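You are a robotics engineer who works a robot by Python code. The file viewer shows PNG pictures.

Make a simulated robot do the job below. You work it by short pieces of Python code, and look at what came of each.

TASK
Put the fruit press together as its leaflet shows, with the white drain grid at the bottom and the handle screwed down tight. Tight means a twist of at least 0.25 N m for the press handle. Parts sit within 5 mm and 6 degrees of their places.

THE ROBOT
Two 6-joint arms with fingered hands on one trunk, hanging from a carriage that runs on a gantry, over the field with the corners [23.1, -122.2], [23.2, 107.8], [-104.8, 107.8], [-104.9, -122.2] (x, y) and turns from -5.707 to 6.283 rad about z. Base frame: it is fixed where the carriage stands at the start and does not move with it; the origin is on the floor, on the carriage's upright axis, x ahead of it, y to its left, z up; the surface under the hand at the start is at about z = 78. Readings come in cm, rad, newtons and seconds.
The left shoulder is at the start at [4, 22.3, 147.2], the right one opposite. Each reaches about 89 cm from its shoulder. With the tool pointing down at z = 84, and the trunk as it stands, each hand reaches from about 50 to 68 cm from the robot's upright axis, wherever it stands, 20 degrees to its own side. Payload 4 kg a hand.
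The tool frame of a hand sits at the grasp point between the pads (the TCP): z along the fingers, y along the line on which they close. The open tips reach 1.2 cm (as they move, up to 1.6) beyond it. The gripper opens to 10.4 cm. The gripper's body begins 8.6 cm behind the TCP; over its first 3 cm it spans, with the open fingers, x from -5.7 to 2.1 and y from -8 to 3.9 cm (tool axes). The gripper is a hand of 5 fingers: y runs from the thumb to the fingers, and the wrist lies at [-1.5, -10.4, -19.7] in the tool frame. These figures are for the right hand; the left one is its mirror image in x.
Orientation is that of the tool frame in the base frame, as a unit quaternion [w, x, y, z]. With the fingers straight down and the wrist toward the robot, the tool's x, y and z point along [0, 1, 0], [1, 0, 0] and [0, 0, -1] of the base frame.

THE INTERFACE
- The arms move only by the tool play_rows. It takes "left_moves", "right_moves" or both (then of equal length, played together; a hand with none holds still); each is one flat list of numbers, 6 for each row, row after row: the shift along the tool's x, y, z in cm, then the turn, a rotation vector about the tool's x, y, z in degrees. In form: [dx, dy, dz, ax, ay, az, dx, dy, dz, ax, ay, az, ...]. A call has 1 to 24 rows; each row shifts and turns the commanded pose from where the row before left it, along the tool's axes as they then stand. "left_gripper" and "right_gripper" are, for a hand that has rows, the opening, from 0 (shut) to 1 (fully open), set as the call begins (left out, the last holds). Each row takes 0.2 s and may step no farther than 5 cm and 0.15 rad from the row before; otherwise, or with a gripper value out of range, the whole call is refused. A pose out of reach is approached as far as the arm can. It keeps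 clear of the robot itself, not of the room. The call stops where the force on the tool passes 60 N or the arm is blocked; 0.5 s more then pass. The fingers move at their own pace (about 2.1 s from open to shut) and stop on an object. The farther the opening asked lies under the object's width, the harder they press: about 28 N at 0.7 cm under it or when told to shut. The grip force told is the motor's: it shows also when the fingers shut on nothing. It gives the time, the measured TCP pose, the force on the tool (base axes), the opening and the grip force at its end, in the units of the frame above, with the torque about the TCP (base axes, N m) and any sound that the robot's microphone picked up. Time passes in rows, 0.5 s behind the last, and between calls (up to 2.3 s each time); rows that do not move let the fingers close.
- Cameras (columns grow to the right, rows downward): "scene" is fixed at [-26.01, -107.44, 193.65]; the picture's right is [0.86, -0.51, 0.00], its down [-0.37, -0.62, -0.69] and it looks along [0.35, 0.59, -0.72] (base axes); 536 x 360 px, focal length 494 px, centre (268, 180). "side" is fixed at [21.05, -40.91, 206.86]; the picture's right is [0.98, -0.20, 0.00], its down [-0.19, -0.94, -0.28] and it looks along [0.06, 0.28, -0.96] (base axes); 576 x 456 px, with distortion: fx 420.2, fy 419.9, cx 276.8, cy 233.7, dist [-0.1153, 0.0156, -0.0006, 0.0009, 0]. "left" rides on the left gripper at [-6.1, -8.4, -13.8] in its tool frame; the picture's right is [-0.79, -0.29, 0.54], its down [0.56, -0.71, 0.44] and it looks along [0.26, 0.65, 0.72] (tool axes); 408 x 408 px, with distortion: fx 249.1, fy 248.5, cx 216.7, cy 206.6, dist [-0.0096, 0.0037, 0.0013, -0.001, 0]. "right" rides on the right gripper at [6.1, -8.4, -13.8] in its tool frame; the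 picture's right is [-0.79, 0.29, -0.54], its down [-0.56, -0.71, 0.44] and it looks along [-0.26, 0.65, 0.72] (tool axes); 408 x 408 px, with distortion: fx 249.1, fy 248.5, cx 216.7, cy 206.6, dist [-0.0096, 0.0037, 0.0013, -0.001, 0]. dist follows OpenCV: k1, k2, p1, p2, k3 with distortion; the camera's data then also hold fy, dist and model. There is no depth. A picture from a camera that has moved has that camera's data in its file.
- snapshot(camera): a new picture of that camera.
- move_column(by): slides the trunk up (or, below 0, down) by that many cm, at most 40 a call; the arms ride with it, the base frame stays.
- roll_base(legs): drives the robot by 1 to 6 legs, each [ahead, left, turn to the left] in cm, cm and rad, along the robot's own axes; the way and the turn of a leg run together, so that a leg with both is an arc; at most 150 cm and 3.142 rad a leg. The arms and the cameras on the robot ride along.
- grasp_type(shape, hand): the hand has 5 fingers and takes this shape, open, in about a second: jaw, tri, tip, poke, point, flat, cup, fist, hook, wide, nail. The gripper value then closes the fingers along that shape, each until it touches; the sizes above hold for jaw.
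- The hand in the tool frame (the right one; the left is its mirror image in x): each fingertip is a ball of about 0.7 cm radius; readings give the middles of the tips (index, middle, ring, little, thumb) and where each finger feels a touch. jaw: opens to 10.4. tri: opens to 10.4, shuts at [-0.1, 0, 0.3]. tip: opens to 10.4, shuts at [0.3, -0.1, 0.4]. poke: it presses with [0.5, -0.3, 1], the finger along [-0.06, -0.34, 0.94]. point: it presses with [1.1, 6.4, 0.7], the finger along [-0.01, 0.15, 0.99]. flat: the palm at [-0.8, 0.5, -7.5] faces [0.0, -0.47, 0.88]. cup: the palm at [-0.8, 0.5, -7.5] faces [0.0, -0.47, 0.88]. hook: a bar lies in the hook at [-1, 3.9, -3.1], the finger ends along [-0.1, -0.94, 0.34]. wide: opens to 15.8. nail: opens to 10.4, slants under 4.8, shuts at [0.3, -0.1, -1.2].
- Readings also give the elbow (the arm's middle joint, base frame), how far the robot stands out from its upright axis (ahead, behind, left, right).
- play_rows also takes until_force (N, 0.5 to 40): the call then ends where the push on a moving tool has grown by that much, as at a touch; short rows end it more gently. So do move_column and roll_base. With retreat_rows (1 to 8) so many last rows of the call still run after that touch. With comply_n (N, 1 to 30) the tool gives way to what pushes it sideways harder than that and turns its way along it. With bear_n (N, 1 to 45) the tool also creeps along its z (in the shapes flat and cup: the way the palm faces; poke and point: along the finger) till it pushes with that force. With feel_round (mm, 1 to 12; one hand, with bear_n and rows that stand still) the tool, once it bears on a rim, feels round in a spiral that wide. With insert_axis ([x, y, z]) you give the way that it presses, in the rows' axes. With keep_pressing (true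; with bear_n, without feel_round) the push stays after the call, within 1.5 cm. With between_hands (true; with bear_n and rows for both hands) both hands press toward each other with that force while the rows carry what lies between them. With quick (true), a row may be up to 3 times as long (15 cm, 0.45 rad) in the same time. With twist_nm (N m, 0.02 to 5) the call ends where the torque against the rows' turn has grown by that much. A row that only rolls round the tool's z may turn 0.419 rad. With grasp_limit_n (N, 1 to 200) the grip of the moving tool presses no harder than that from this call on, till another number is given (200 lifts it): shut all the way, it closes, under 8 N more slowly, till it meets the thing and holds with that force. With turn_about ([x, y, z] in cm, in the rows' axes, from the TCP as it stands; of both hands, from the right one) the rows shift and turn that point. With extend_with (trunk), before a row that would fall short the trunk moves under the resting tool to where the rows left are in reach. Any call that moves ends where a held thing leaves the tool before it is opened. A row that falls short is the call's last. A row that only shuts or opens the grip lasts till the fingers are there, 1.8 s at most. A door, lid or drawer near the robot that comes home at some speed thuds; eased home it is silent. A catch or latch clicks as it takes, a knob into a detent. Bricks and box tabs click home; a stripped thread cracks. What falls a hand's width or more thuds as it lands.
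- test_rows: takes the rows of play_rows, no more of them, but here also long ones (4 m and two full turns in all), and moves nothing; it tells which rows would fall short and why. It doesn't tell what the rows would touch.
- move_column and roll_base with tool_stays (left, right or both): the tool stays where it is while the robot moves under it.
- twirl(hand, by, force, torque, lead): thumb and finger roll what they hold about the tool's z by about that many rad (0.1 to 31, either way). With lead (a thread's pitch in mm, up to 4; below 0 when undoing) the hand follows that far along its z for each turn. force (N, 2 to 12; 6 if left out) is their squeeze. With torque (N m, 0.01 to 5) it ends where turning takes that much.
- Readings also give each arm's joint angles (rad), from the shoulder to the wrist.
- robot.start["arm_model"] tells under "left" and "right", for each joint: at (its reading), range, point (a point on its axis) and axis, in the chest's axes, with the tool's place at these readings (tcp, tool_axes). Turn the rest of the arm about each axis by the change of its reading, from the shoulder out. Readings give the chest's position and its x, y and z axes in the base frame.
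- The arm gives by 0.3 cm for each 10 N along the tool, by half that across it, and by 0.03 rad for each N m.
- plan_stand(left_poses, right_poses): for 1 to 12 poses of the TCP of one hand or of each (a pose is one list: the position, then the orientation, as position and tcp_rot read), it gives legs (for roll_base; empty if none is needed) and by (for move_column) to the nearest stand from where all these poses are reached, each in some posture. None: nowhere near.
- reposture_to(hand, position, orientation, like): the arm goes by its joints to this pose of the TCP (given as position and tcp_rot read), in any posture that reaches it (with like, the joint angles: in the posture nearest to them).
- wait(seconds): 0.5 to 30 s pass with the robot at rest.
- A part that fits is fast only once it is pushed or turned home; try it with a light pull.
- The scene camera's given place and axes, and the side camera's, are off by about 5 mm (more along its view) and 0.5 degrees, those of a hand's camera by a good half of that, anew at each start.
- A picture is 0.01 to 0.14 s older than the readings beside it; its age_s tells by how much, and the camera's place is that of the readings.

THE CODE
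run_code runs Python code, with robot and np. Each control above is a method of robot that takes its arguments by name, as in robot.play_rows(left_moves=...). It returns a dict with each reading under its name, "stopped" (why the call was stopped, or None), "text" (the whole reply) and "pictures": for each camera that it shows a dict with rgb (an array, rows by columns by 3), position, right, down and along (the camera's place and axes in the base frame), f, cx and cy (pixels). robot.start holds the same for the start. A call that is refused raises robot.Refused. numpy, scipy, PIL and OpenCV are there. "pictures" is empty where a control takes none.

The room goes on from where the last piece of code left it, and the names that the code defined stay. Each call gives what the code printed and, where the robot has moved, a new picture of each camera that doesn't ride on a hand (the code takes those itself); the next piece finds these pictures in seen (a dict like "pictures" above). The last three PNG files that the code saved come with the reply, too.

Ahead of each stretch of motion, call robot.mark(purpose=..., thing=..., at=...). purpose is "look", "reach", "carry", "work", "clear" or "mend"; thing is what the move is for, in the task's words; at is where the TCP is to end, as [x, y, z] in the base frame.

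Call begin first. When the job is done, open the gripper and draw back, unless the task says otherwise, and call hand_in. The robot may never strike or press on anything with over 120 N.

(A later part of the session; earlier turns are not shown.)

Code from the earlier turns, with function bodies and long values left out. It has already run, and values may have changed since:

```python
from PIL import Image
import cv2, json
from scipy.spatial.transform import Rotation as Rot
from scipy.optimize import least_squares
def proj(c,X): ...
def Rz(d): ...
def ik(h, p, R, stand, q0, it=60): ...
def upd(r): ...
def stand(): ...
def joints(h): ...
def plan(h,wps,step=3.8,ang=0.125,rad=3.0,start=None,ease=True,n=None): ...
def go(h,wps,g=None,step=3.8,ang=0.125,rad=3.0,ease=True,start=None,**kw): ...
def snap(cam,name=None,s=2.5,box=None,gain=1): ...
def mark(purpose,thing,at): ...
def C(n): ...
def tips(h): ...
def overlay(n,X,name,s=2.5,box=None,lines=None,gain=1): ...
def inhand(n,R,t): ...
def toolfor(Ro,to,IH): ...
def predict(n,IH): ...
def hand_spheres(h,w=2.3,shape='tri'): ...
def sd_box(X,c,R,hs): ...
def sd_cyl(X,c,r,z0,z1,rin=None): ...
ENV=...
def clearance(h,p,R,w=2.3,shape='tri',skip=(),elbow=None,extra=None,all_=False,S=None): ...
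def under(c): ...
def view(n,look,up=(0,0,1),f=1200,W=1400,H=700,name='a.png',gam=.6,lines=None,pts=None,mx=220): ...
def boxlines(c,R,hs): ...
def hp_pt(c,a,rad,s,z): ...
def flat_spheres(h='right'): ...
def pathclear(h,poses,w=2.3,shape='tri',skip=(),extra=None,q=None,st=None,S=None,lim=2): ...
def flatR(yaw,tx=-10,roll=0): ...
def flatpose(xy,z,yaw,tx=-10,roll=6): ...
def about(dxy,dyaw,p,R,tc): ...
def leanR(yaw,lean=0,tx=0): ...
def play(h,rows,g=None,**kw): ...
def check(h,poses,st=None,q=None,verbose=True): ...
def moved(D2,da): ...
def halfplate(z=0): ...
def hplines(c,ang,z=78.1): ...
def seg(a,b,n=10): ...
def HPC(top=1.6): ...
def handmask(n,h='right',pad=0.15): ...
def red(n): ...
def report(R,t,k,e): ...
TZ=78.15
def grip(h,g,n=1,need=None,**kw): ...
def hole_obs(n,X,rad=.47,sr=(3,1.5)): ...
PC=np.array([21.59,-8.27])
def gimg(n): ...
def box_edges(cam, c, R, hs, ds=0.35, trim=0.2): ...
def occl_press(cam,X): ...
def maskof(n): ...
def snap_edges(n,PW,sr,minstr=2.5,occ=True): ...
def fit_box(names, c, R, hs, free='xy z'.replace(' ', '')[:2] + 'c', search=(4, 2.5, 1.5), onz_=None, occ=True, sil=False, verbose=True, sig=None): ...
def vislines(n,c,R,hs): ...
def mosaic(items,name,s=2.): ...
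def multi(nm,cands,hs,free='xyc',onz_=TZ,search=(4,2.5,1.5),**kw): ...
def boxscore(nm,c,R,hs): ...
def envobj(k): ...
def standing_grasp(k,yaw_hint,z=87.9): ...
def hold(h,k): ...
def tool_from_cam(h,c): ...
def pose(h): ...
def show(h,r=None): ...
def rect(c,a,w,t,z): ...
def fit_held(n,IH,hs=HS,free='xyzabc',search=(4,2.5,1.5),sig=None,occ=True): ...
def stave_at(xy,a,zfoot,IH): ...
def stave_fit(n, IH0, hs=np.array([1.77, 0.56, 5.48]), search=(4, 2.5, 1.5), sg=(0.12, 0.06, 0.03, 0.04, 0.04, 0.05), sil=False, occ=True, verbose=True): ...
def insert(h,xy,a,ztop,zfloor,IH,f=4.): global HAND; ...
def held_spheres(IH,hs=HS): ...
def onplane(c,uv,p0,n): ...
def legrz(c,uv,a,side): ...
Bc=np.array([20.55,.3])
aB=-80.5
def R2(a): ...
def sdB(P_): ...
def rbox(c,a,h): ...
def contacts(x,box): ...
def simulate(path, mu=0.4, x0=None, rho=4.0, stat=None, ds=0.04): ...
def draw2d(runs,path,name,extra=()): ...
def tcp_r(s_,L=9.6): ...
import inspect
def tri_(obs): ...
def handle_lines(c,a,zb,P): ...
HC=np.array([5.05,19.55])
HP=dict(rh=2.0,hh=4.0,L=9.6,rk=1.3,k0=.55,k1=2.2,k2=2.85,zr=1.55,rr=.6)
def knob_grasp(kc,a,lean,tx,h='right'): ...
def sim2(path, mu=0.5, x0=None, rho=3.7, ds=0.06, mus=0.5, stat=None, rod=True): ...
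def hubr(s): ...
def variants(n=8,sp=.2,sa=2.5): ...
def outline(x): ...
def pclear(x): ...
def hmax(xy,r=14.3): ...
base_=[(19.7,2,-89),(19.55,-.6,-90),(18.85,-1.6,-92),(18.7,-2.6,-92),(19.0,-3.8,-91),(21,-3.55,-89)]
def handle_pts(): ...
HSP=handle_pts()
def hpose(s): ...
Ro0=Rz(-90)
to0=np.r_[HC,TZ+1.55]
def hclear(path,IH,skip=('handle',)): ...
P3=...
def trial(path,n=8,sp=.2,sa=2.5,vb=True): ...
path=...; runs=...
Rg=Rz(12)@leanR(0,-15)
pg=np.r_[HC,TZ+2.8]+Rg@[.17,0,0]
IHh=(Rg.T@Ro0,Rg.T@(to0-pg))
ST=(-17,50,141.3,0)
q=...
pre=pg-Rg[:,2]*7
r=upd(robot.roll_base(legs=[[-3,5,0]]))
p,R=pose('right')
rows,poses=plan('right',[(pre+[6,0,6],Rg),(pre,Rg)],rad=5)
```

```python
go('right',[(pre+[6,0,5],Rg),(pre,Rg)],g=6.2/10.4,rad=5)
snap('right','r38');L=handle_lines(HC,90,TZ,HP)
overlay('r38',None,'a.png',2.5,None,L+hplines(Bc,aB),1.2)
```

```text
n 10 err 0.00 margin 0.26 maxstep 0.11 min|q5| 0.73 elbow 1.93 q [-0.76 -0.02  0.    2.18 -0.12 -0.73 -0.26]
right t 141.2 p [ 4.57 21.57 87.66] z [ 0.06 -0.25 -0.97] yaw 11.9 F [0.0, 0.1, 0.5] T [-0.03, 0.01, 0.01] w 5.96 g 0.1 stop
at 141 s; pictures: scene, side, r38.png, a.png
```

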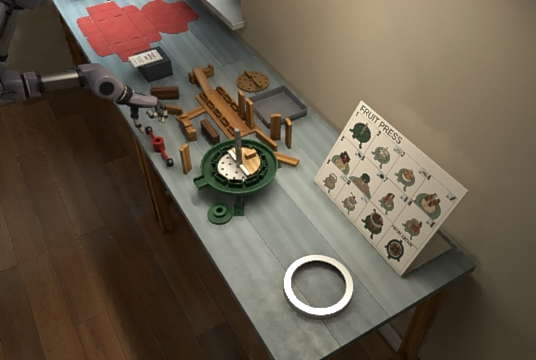

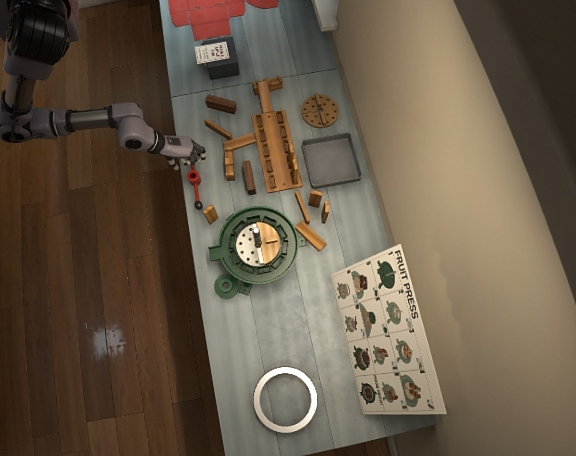

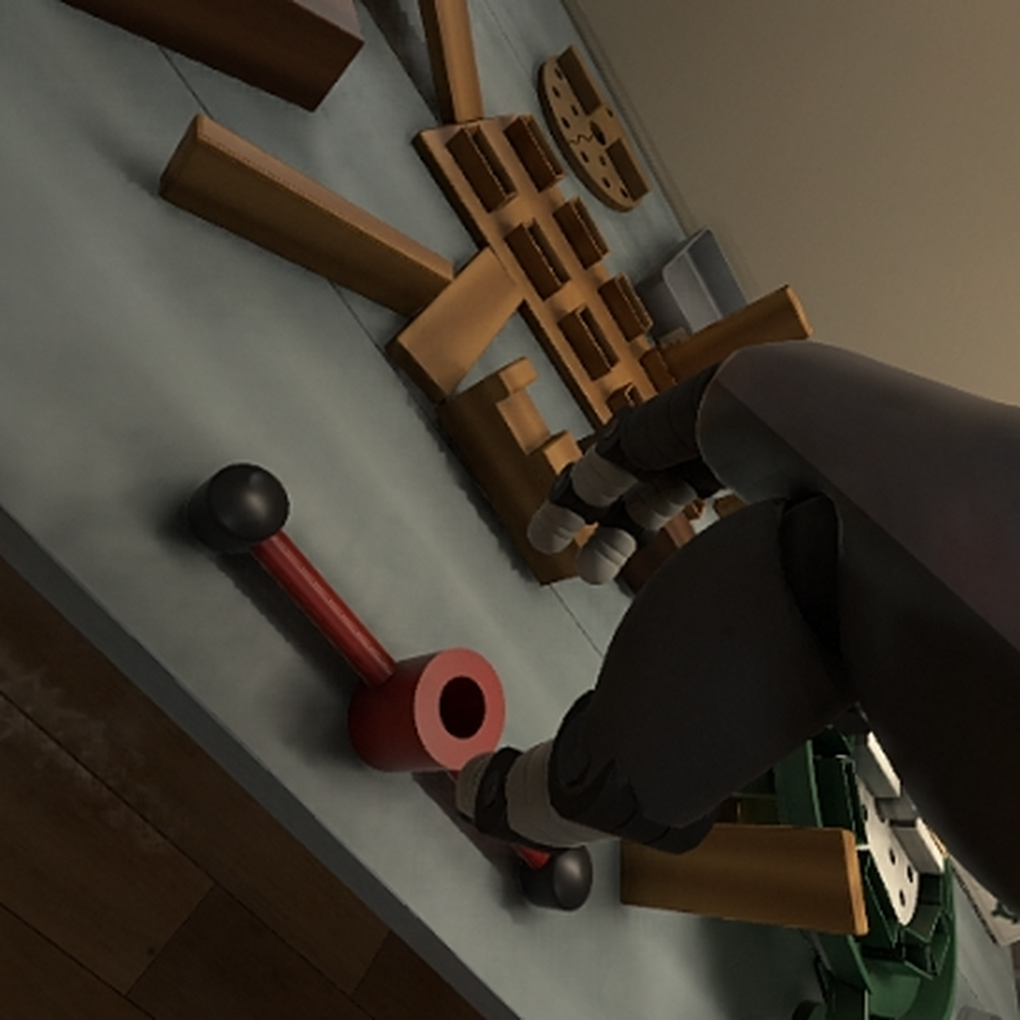

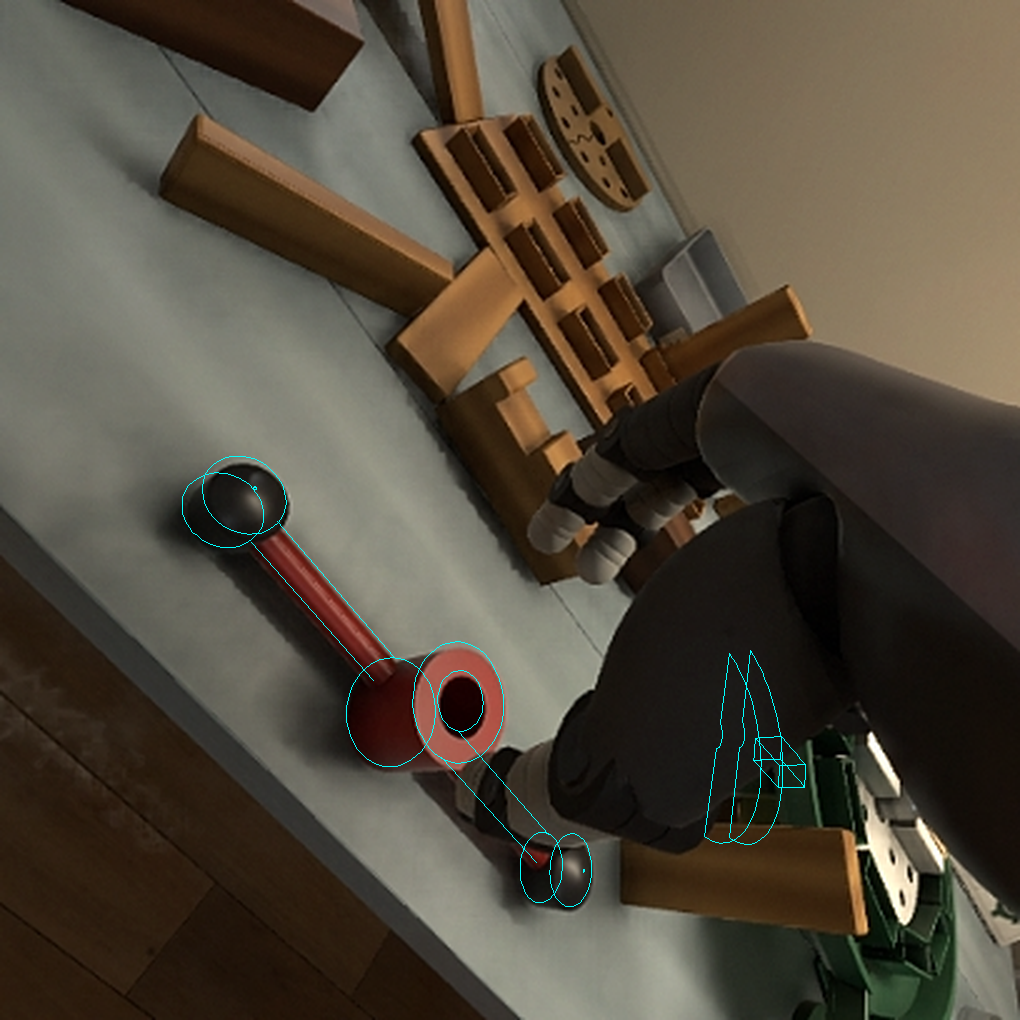

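```python
from scipy.spatial import ConvexHull
def hull_curve(cam,Pl,R,t,step=2.):
    uv=proj(cam,Pl@R.T+t);h=ConvexHull(uv).vertices;h=np.r_[h,h[0]];s=np.r_[0,np.cumsum(np.linalg.norm(np.diff(uv[h],axis=0),axis=1))];u=np.arange(0,s[-1],step)
    return np.c_[[np.interp(u,s,Pl[h,i]) for i in range(3)]].T
def handle_parts(P=None):
    P=P or HP;T=np.arange(0,6.283,.1);ring=lambda x,r,z:np.c_[x+r*np.cos(T),r*np.sin(T),np.full(len(T),z)];z0=-P['zr'];out=[('hull',np.vstack([ring(0,P['rh'],z0),ring(0,P['rh'],z0+P['hh'])])),('line',ring(0,P['rh'],z0+P['hh'])),('line',ring(0,P['rb'],z0+P['hh']))]
    for s in(1,-1):
        out.append(('hull',np.vstack([ring(s*P['L'],r*P['rk'],z) for r,z in[(.05,-1.3),(.7,-1.05),(1,-.7),(1,.7),(.7,1.05),(.05,1.3)]])))
        out.append(('rod',s))
    return out
HP['rb']=1.0
def fit_parts(n,parts,R,t,sg,search=(4,2.5,1.5),piv=None,occ=True,minstr=1.5):
    cam=C(n);x=np.zeros(6);piv=t if piv is None else piv
    def mk(x): Q=Rot.from_rotvec(x[3:]).as_matrix();return Q@R,Q@(t-piv)+piv+x[:3]
    for sr in search:
        R1,t1=mk(x);D=[];Ls=[]
        for k,Pl in parts:
            if k=='hull': cv=[hull_curve(cam,Pl,R1,t1)]
            elif k=='line': cv=[Pl]
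            else:
                d=(cam['position']-t1)@R1;v=np.array([0,-d[2],d[1]]);v*=HP['rr']/np.linalg.norm(v);cv=[np.outer(np.arange(3.5,8,.2)*Pl,[1,0,0])+e*v for e in(1,-1)]
            for c_ in cv:
                ok,U_,N_=snap_edges(n,c_@R1.T+t1,sr,minstr,occ);Ls.append(c_)
                if ok.any(): D.append((c_[ok],U_[ok],N_[ok]))
        Pu,U_,N_=[np.concatenate([d[i] for d in D]) for i in range(3)]
        def f(x):
            R1,t1=mk(x);e=((proj(cam,Pu@R1.T+t1)-U_)*N_).sum(1)/.5;return np.r_[.5*np.sign(e)*np.sqrt(np.log1p(e*e)),x/np.array(sg)]
        x=least_squares(f,x+1e-5).x
    R1,t1=mk(x);print('shift',x[:3],'deg',np.degrees(x[3:]),'n',len(Pu));return R1,t1,[l@R1.T+t1 for l in Ls]
R1,t1,Ls=fit_parts('r38',handle_parts(),Ro0,to0,(.3,.3,.02,.002,.002,.03))
overlay('r38',None,'a.png',5,(60,170,260,380),Ls,1.8);print(t1,R1[:,0])
```

```text
shift [-0.11 -0.21 -0.01] deg [0.01 0.   0.41] n 318
[ 4.94 19.34 79.69] [ 0.01 -1.   -0.  ]
at 141 s; pictures: a.png
```

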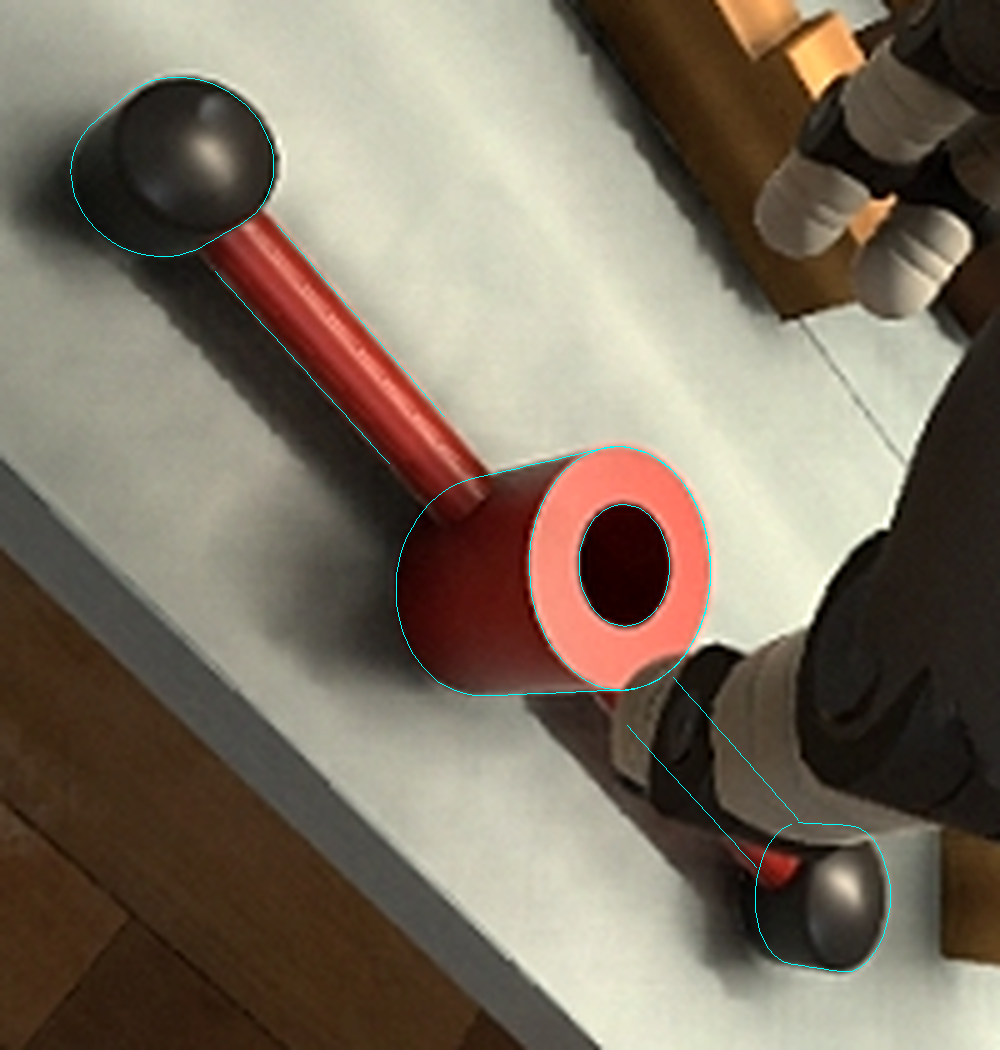

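```python
HP['rr']=.55;HC=t1[:2].copy();Ro0=R1.copy();to0=t1.copy()
pg=np.r_[HC,TZ+2.9]+Rg@[.17,0,0]
mark('reach','press handle (to sweep the half plate out)',pg)
go('right',[(pg-Rg[:,2]*2.5,Rg),(pg,Rg)],step=2.2,rad=1)
r=grip('right',0,3,need=18,grasp_limit_n=22)
print(r['right_fingertips'])
snap('right','r39')
R2_,t2,Ls=fit_parts('r39',handle_parts(),Ro0,to0,(.2,.2,.05,.03,.03,.05));overlay('r39',None,'a.png',2.5,None,Ls+hplines(Bc,aB),1.8)
```

```text
n 5 err 0.01 margin 0.38 maxstep 0.07 min|q5| 0.54 elbow 1.91 q [-0.69  0.06  0.    1.91 -0.12 -0.54 -0.16]
right t 142.7 p [ 4.82 19.26 81.  ] z [ 0.05 -0.26 -0.96] yaw 11.9 F [-0.5, 0.4, -0.7] T [-0.02, 0.04, 0.02] w 5.96 g 0.1 stop 
right t 145.0 p [ 4.83 19.25 80.99] z [ 0.05 -0.26 -0.96] yaw 11.9 F [0.2, -0.1, -0.3] T [0.01, 0.01, -0.02] w 3.26 g 15.0 stop 
    right_touch: [[0.7, 2.03, 0.38], [-0.84, 1.79, 0.33], -, -, [0.03, -1.82, 0.28]]
right t 145.5 p [ 4.83 19.25 80.99] z [ 0.05 -0.26 -0.96] yaw 11.9 F [1.0, -0.4, -0.1] T [0.02, 0.01, 0.0] w 3.26 g 15.6 stop 
    right_touch: [[0.71, 2.02, 0.43], [-0.75, 1.79, 0.27], -, -, [0.03, -1.71, 0.2]]
right t 146.0 p [ 4.83 19.26 80.99] z [ 0.05 -0.26 -0.96] yaw 11.9 F [0.6, -0.5, -0.2] T [-0.01, 0.01, -0.01] w 3.26 g 15.6 stop 
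    right_touch: [[0.68, 2.01, 0.37], [-0.78, 1.78, 0.27], -, -, [0.05, -1.75, 0.15]]
right t 146.5 p [ 4.83 19.26 80.99] z [ 0.05 -0.26 -0.96] yaw 11.9 F [0.3, -0.6, -0.2] T [0.01, -0.02, -0.01] w 3.26 g 15.4 stop 
    right_touch: [[0.71, 2.01, 0.38], [-0.79, 1.79, 0.3], -, -, [0.0, -1.82, 0.22]]
[[0.87, 2.48, 0.43], [-0.96, 2.23, 0.41], [-2.68, -0.52, -6.52], [-4.31, -0.85, -7.03], [-0.03, -2.32, 0.21]]
shift [ 0.   -0.07 -0.04] deg [-0.43  0.06 -0.02] n 233
at 147 s; pictures: scene, side, r39.png, a.png
```

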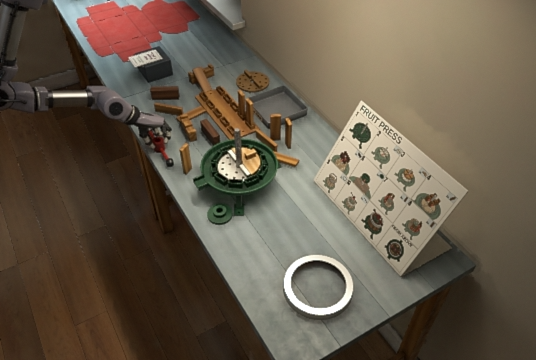

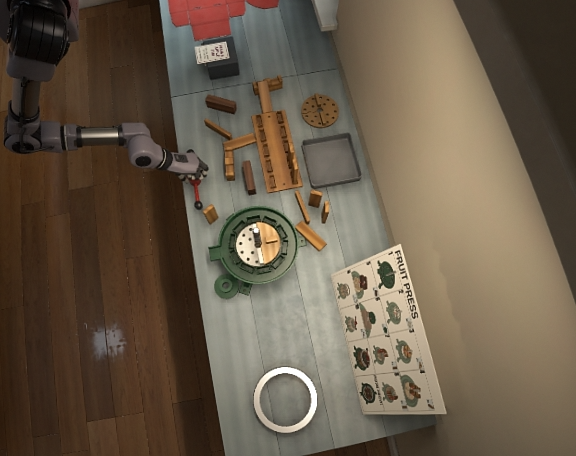

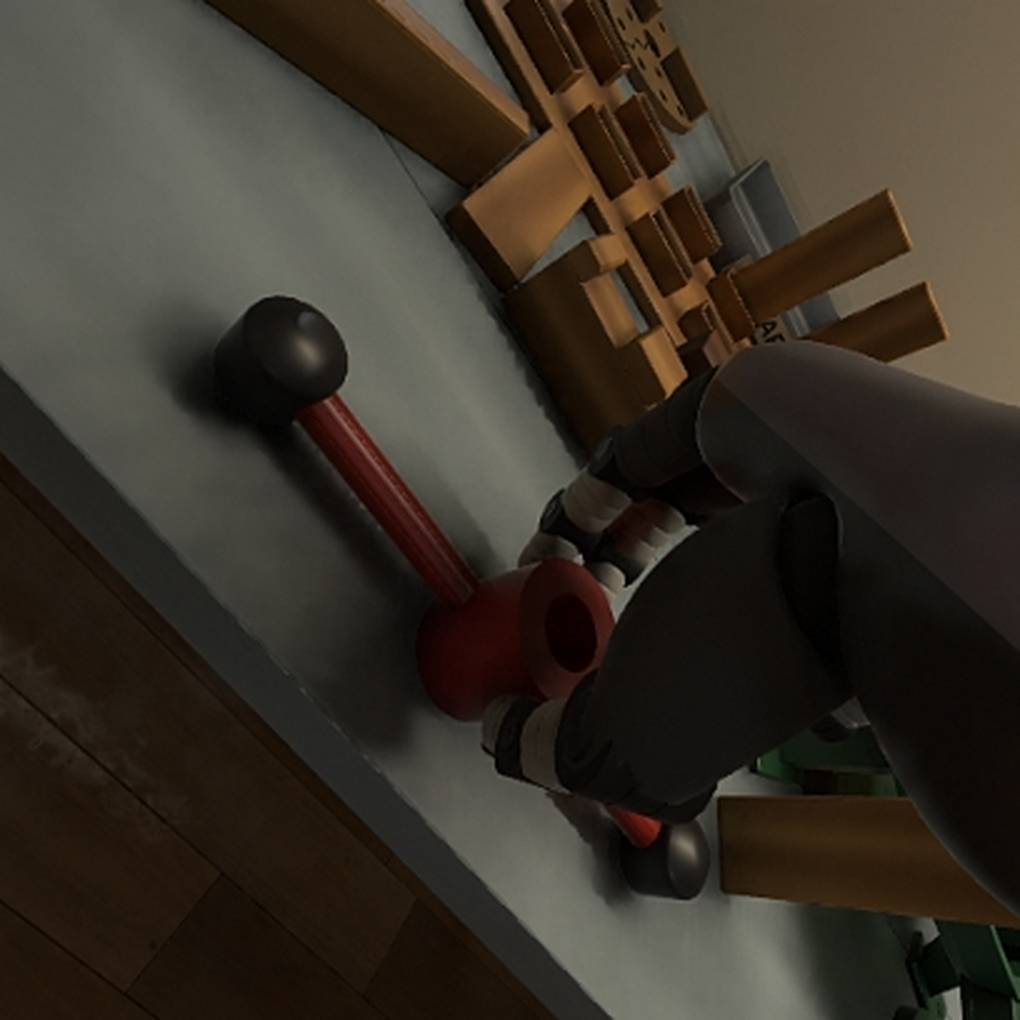

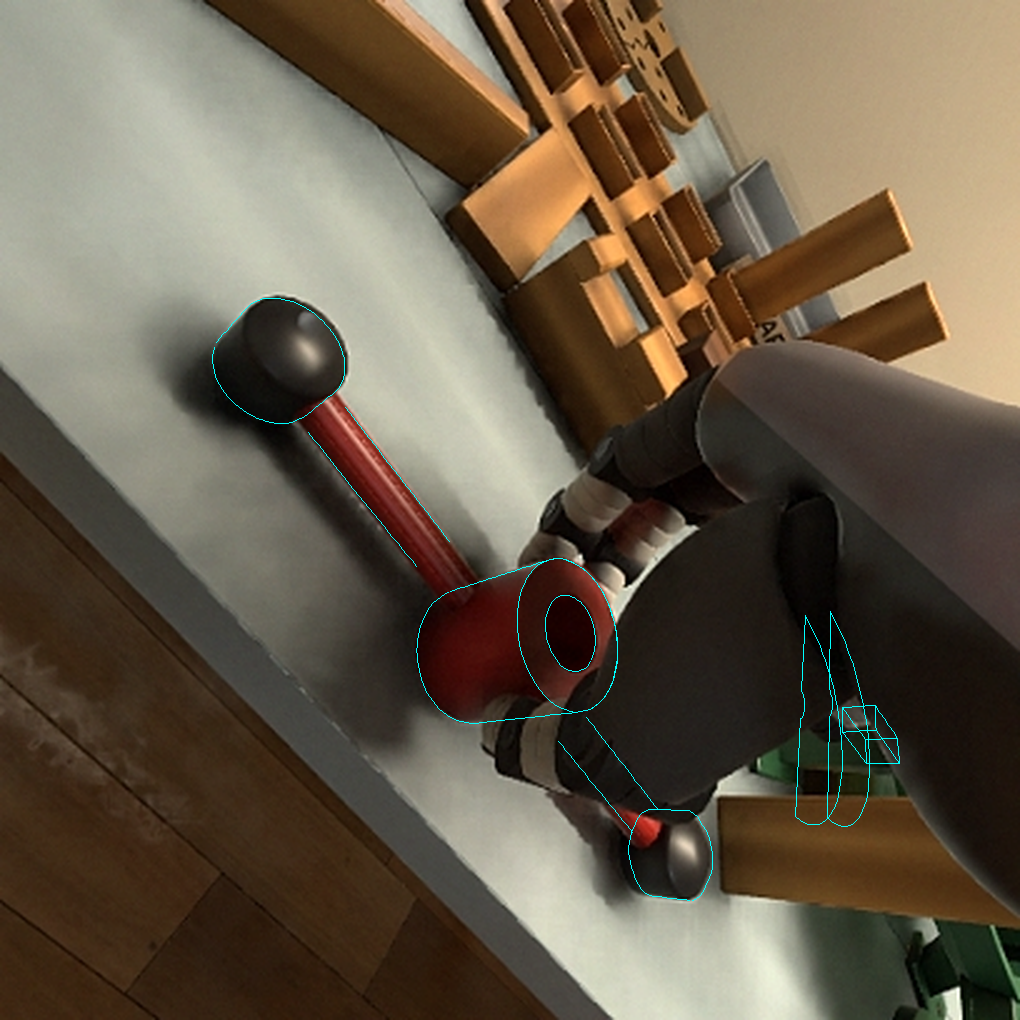

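```python
p,R=pose('right');IHh=(R.T@R2_,R.T@(t2-p));ENV_handle=ENV.pop('handle');HOME_H=(R2_.copy(),t2.copy(),p.copy(),R.copy())
HSP=np.vstack([HSP]+[[(s*9.6+1.2*np.cos(t),1.2*np.sin(t),-1.15,.1) for t in np.arange(0,6.28,.4)] for s in(1,-1)])
P3=[(19.7,8.5,83.8,-88,12),(19.7,5.7,81.85,-88,14),(19.7,2,81.7,-88,12.5),(19.6,-.4,81.6,-89,10.5),(18.95,-1.5,81.5,-92,9),(18.75,-2.6,81.5,-93,8),(19.0,-3.3,81.5,-92,7.5),(21,-3.2,81.5,-88,7.5),(24,-3.1,81.5,-84,7.5),(26,-3.1,81.5,-78,7.5)]
hclear(P3,IHh)
def hs_tool(IH): return np.c_[IH[1]+HSP[:,:3]@IH[0].T,HSP[:,3]]
tgt=toolfor(*hpose(P3[0]),IHh)
wps=[(p+[0,0,3],R),(p+[4,-.3,7],R),(tgt[0]+[-3,0,1.2],tgt[1]),tgt]
rows,poses=plan('right',wps,step=3,rad=3);pathclear('right',poses[1:],4,extra=hs_tool(IHh));check('right',poses)
```

```text
[ 19.7    5.7   81.85 -88.    14.  ] {'B1': (0.33, 'x-1'), 'D1': (0.23, 'x0')}
[ 19.7   2.   81.7 -88.   12.5] {'D1': (0.18, 'x0'), 'B1': (0.33, 'x-1'), 'tray': (0.33, 'x10'), 'rim': (0.33, 'x10'), 'leg120': (0.86, 'x10')}
[ 19.6  -0.4  81.6 -89.   10.5] {'tray': (0.4, 'x10'), 'rim': (0.53, 'x5'), 'leg120': (0.48, 'x10'), 'D1': (0.2, 'x0'), 'sockets': (0.96, 'x10'), 'h_D1': (1.13, 0)}
[ 18.95  -1.5   81.5  -92.     9.  ] {'tray': (0.5, 'x10'), 'rim': (0.53, 'x5'), 'leg120': (0.57, 'x7'), 'D1': (0.64, 'x-1'), 'h_D1': (1.17, 0), 'B1': (0.57, 'x-9')}
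[ 18.75  -2.6   81.5  -93.     8.  ] {'tray': (0.52, 'x3'), 'rim': (0.52, 'x3'), 'leg120': (0.47, 'x6'), 'D1': (0.65, 'x-10'), 'B1': (0.5, 'x-9'), 'h_rim': (1.18, 10)}
[ 19.   -3.3  81.5 -92.    7.5] {'tray': (0.39, 'x2'), 'rim': (0.28, 'x2'), 'leg120': (0.47, 'x6'), 'D1': (0.63, 'x-10'), 'B1': (0.55, 'x-10'), 'h_rim': (0.84, 4), 'h_tray': (0.84, 4)}
[ 21.   -3.2  81.5 -88.    7.5] {'tray': (0.33, 'x2'), 'rim': (0.22, 'x2'), 'leg120': (0.68, 'x6'), 'D1': (0.18, 'x-9'), 'B1': (0.71, 'x-10'), 'h_tray': (0.84, 4), 'h_rim': (0.84, 4)}
[ 24.   -3.1  81.5 -84.    7.5] {'tray': (0.33, 'x2'), 'rim': (0.21, 'x2'), 'D1': (0.07, 'x-8'), 'h_tray': (0.63, 16), 'h_rim': (0.56, 17)}
[ 26.   -3.1  81.5 -78.    7.5] {'tray': (0.42, 'x2'), 'rim': (0.32, 'x2'), 'D1': (0.07, 'x-8'), 'h_tray': (0.14, 16), 'h_rim': (-0.08, 17)}
clear {'B1': (1.27, 'sph216', 'row6'), 'D1': (1.54, 'sph232', 'row6')}
n 8 err 0.00 margin 0.40 maxstep 0.15 min|q5| 0.58 elbow 1.94 q [-0.34  0.31  0.    1.94  0.34 -0.89 -0.16]
at 147 s; pictures: none, as the robot has not moved
```

```python
mark('carry','press handle as a rake, to the gap at the half plate',tgt[0])
go('right',wps,step=3,rad=3)
snap('right','r40');p,R=pose('right')
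R3,t3,Ls=fit_parts('r40',handle_parts(),R@IHh[0],p+R@IHh[1],(.1,.1,.1,.04,.04,.04),occ=False);overlay('r40',None,'a.png',2.5,None,Ls+hplines(Bc,aB),1.8)
print('front ball',t3+9.6*R3[:,0],R3[:,0])
```

```text
n 8 err 0.00 margin 0.40 maxstep 0.15 min|q5| 0.58 elbow 1.94 q [-0.34  0.31  0.    1.94  0.34 -0.89 -0.16]
right t 148.6 p [19.47 17.67 87.11] z [ 0.05 -0.04 -1.  ] yaw 13.3 F [-0.1, -0.7, -4.7] T [0.02, -0.03, 0.01] w 3.06 g 22.3 stop 
    right_touch: [[0.69, 2.02, 0.34], [-0.79, 1.78, 0.33], -, -, [0.06, -1.78, 0.19]]
shift [ 0.08  0.02 -0.13] deg [-1.6  -0.86 -0.36] n 177
front ball [19.93  8.55 83.94] [ 0.03 -0.98 -0.18]
at 149 s; pictures: scene, side, r40.png, a.png
```

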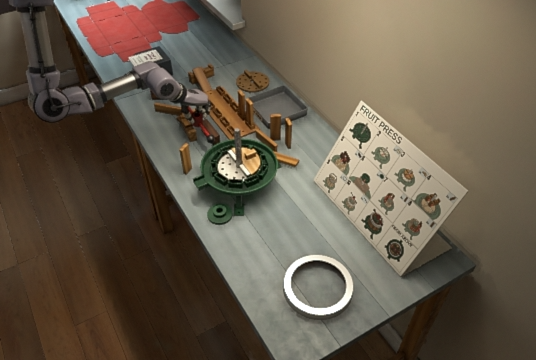

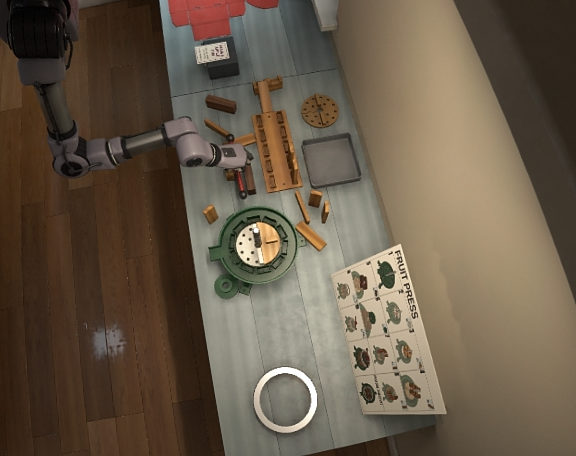

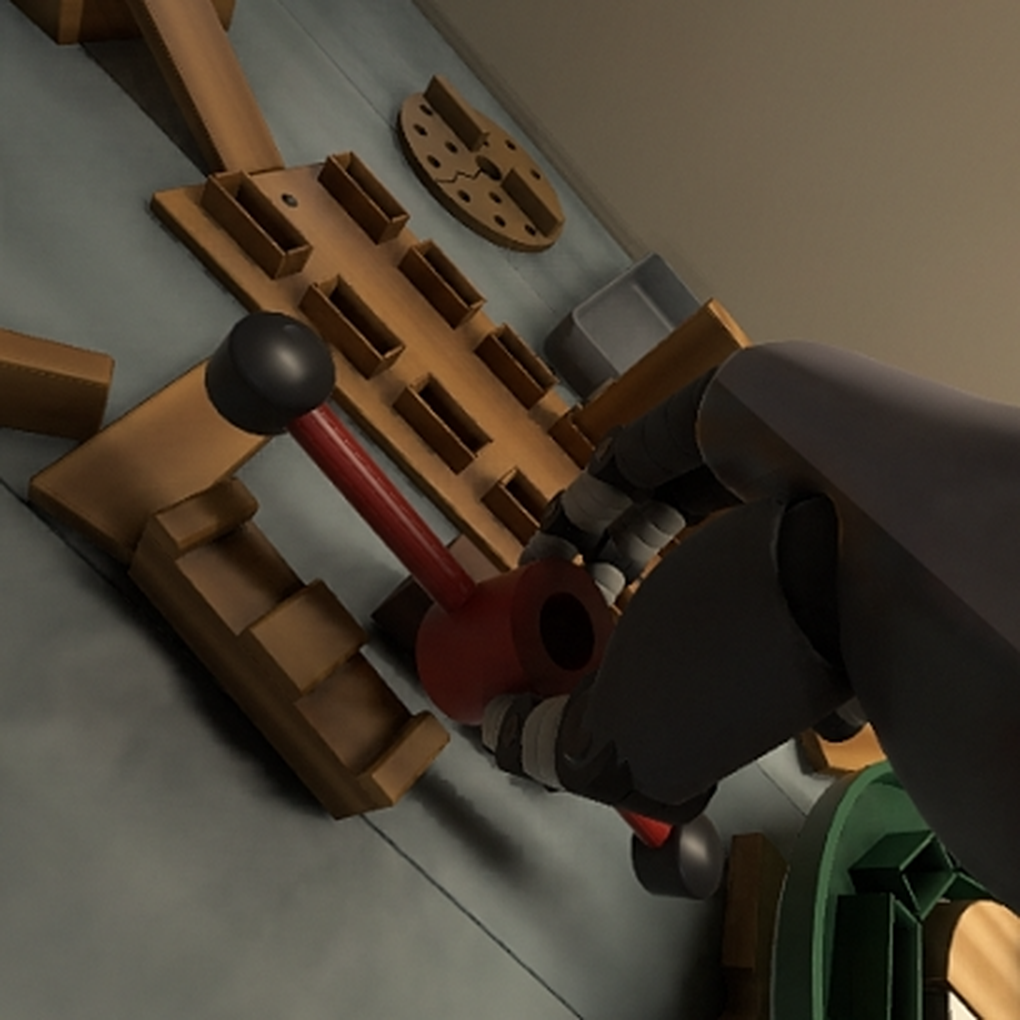

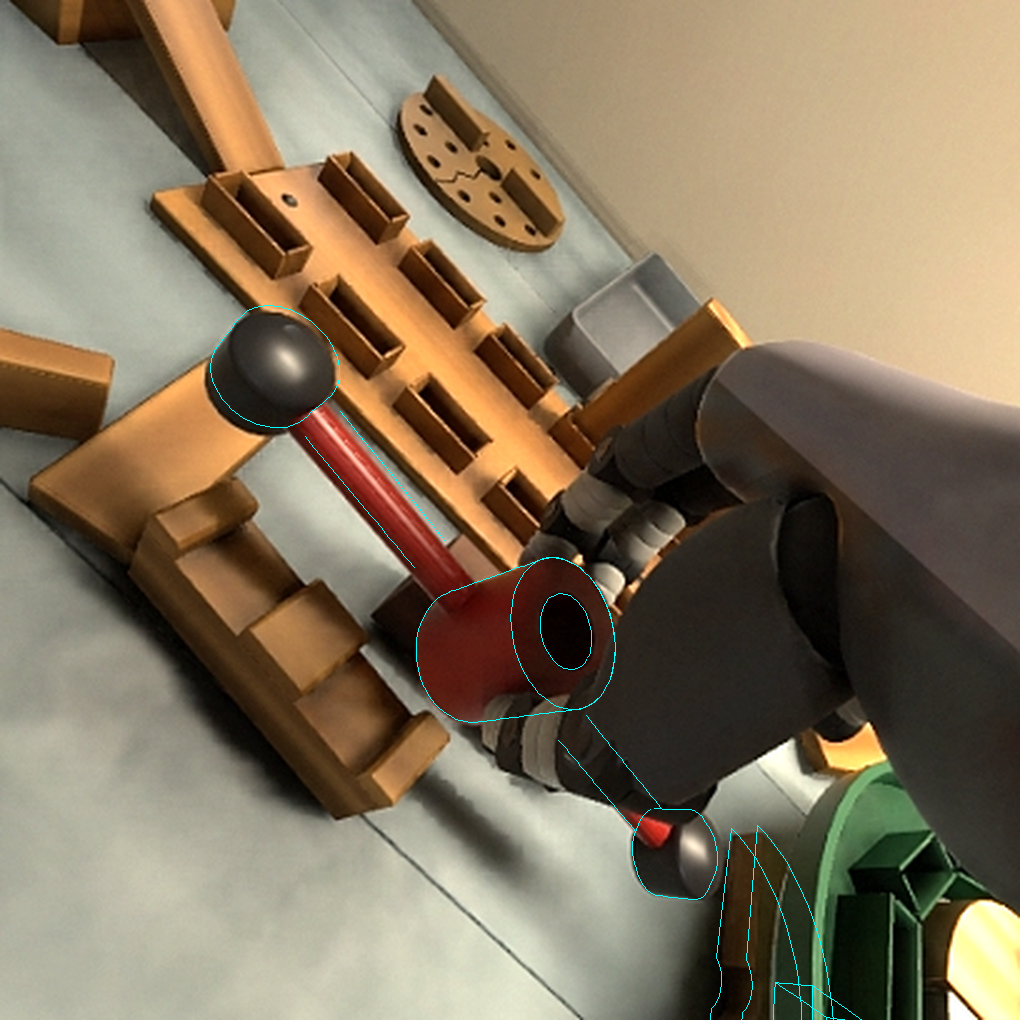

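```python
snap('right','r41');p,R=pose('right')
def nomask_fit(n,*a,**k):
    global maskof
    m=maskof;M=np.zeros((408,408),np.uint8);cv2.fillPoly(M,[np.array([(190,280),(232,272),(243,245),(230,222),(205,226),(225,190),(290,135),(408,135),(408,370),(340,280),(290,310),(280,326),(255,326),(195,310)])],1);maskof=lambda n:M
    try: return fit_parts(n,*a,**k)
    finally: maskof=m
HP['rr']=.52
for n in('r39','r40','r41'):
    Ra,ta=(R2_,t2) if n=='r39' else (R3,t3)
    Ra,ta,Ls=nomask_fit(n,handle_parts(),Ra,ta,(.1,.1,.1,.04,.04,.04),occ=False,search=(5,4,3,2,1.5))
    print(n,'hub',ta,'front ball',ta+9.6*Ra[:,0],'heading %.1f pitch %.1f roll %.1f'%(np.degrees(np.arctan2(Ra[1,0],Ra[0,0])),-np.degrees(np.arcsin(Ra[2,0])),np.degrees(np.arcsin(Ra[2,1]))))
overlay('r41',None,'a.png',4,(70,110,330,408),Ls,1.8)
L=hplines(Bc,aB)
a=view('r41',[22,0,79],f=1400,W=1000,H=400,name=None,gam=.5,mx=150)['img'];b=view('r41',[22,0,79],f=1400,W=1000,H=400,name=None,gam=.5,mx=150,lines=L)['img']
W=Image.new('RGB',(1000,800));W.paste(a,(0,0));W.paste(b,(0,400));W.save('b.png')
```

```text
shift [ 0.02  0.   -0.04] deg [ 0.48  0.14 -0.18] n 294
r39 hub [ 4.96 19.27 79.61] front ball [ 5.    9.67 79.6 ] heading -89.8 pitch 0.1 roll -0.2
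shift [-0.05 -0.05  0.03] deg [-1.21  0.43  0.58] n 293
r40 hub [19.59 17.94 85.7 ] front ball [19.96  8.47 84.17] heading -87.7 pitch 9.2 roll -0.0
shift [-0.05 -0.05  0.02] deg [-1.21  0.46  0.57] n 297
r41 hub [19.59 17.95 85.7 ] front ball [19.96  8.48 84.16] heading -87.7 pitch 9.2 roll -0.0
at 149 s; pictures: r41.png, a.png, b.png
```

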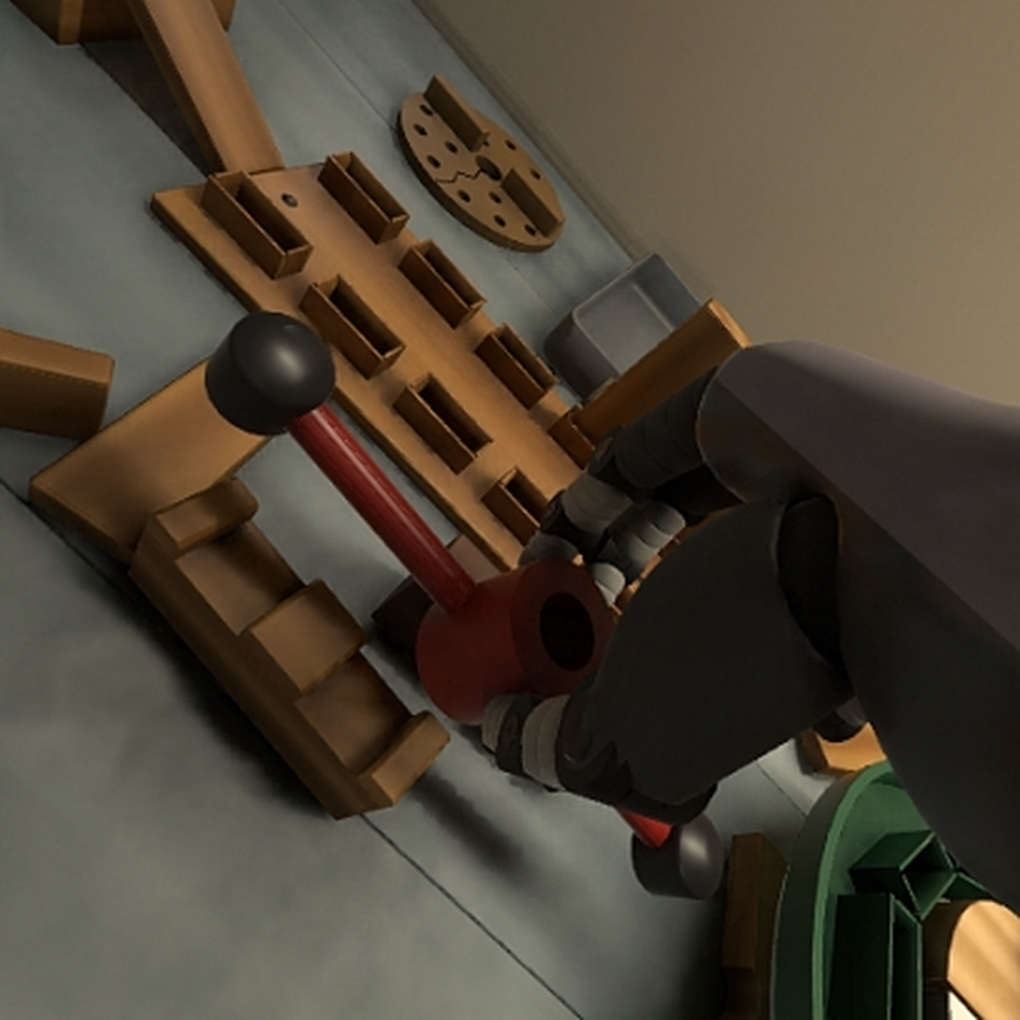

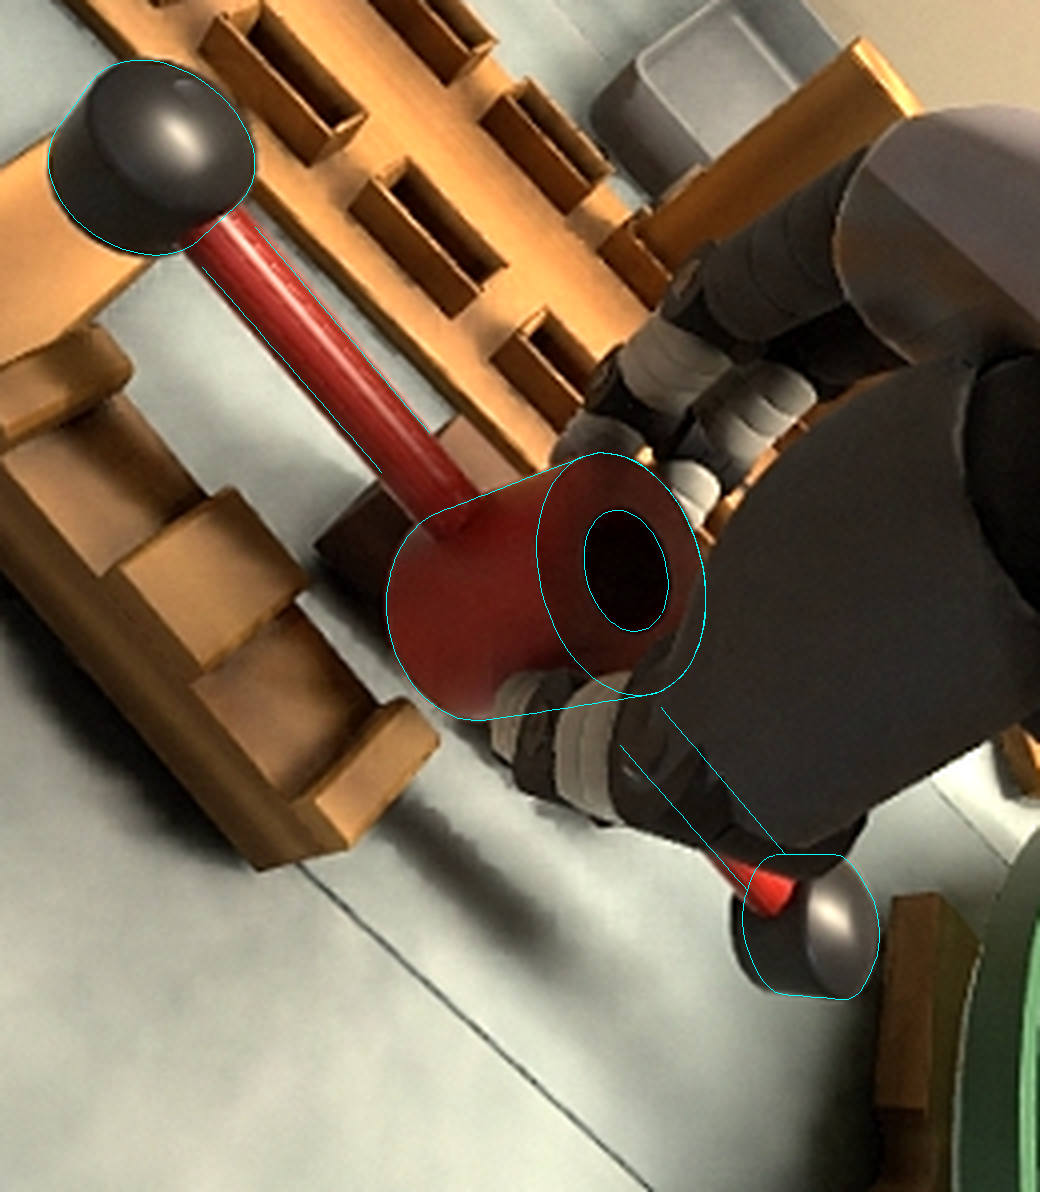

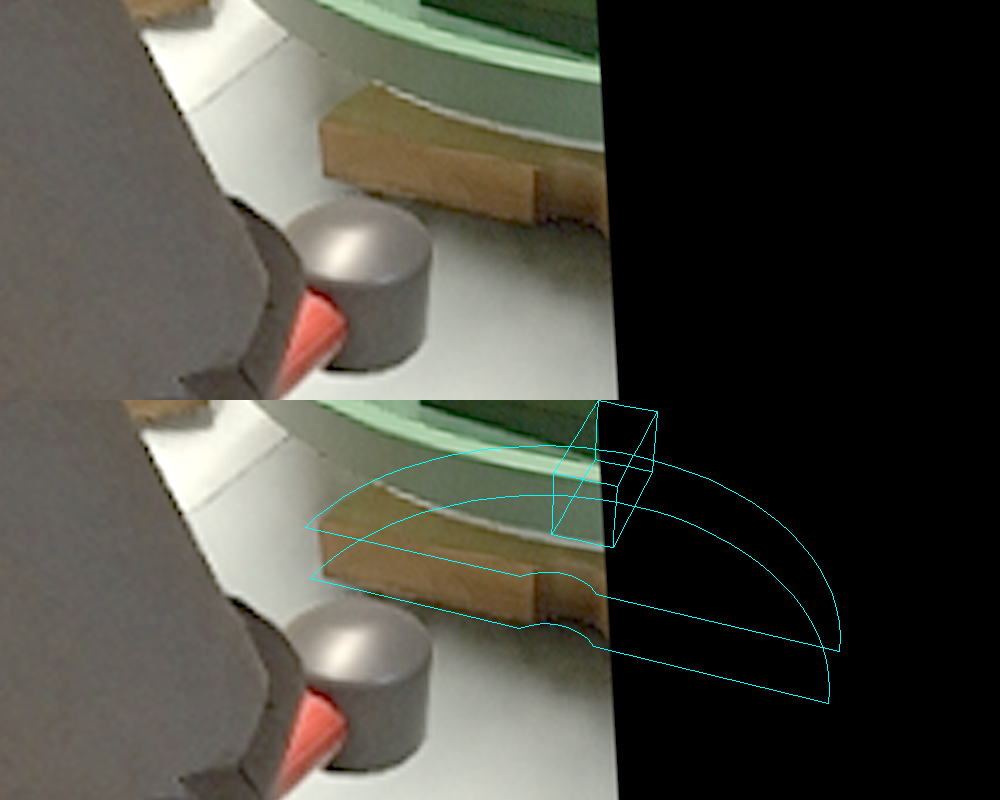

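```python
IHh=(R.T@Ra,R.T@(ta-p))
v41=view('r41',[22,0,79],f=1400,W=1000,H=400,name=None);v11=view('r11',[20.5,-3,80],f=1700,W=1000,H=400,name=None)
obs=[(v41,(.7,6.5,1.62),(321,121)),(v41,(.7,6.5,0),(325,175)),(v41,(.7,.94,1.62),(535,168)),(v41,(.7,.94,0),(533,222)),(v11,(.7,-6.5,1.62),(207,229)),(v11,(.7,-6.5,0),(211,307)),(v11,(2.55,-.775,1.62),(480,203)),(v11,(6.05,-.775,1.62),(578,221))]
def fB(x):
    return np.concatenate([(proj(v,(np.r_[x[:2],TZ]+Rz(x[2])@np.array(l))[None])[0]-u)/v['f']*30 for v,l,u in obs])
s=least_squares(fB,[*Bc,aB]);print(s.x,np.round(s.fun,2))
Bc=s.x[:2].copy();aB=float(s.x[2]);print('knob NW',Bc+Rz(aB)[:2,:2]@[2.55,-.775])
base_=[(19.7,2,-88),(19.45,-.5,-89),(18.75,-1.45,-92),(18.45,-2.4,-94),(18.5,-3.3,-94)]
path=base_+[(21,-3.3,-87),(24,-3.2,-81),(26,-3.1,-76)];print([round(hubr(s),1) for s in path]);runs=trial(path,12,.2,2)
draw2d(runs[:5],path,'plan.png')
```

```text
[ 20.39  -0.03 -80.08] [-0.04  0.01 -0.01 -0.04 -0.06  0.03 -0.03 -0.   -0.04  0.06 -0.06  0.02 -0.08  0.12  0.11  0.27]
knob NW [20.07 -2.67]
[np.float64(19.9), np.float64(17.4), np.float64(16.5), np.float64(15.5), np.float64(14.6), np.float64(14.5), np.float64(14.5), np.float64(14.5)]
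mu 0.50 rho 3.7 x0 [20.96 -3.28] knob [28.18 -3.71] dir -82 fm 1.0
mu 0.58 rho 3.8 x0 [21.12 -3.21] knob [28.17 -3.61] dir -81 fm 1.0
mu 0.53 rho 3.3 x0 [20.85 -3.16] knob [28.21 -3.54] dir -78 fm 1.0
mu 0.74 rho 3.8 x0 [21.07 -3.43] knob [28.14 -3.92] dir -85 fm 1.0
mu 0.54 rho 3.7 x0 [20.97 -3.34] knob [28.16 -3.78] dir -84 fm 1.0
mu 0.74 rho 4.9 x0 [20.9  -3.02] knob [28.21 -3.39] dir -76 fm 1.0
mu 0.72 rho 4.9 x0 [20.92 -3.36] knob [28.19 -3.81] dir -82 fm 1.0
mu 0.59 rho 4.3 x0 [21.38 -3.5 ] knob [28.14 -4.02] dir -86 fm 1.0
mu 0.85 rho 3.4 x0 [21.09 -3.38] knob [28.13 -3.84] dir -86 fm 1.0
mu 0.67 rho 4.7 x0 [20.71 -3.41] knob [28.17 -3.86] dir -83 fm 1.0
mu 0.58 rho 4.7 x0 [20.98 -3.27] knob [28.18 -3.69] dir -82 fm 1.0
mu 0.69 rho 3.6 x0 [21.02 -3.44] knob [28.15 -3.96] dir -85 fm 1.0
mu 0.30 rho 4.1 x0 [20.74 -3.09] knob [28.2  -3.45] dir -77 fm 1.0
at 149 s; pictures: plan.png
```

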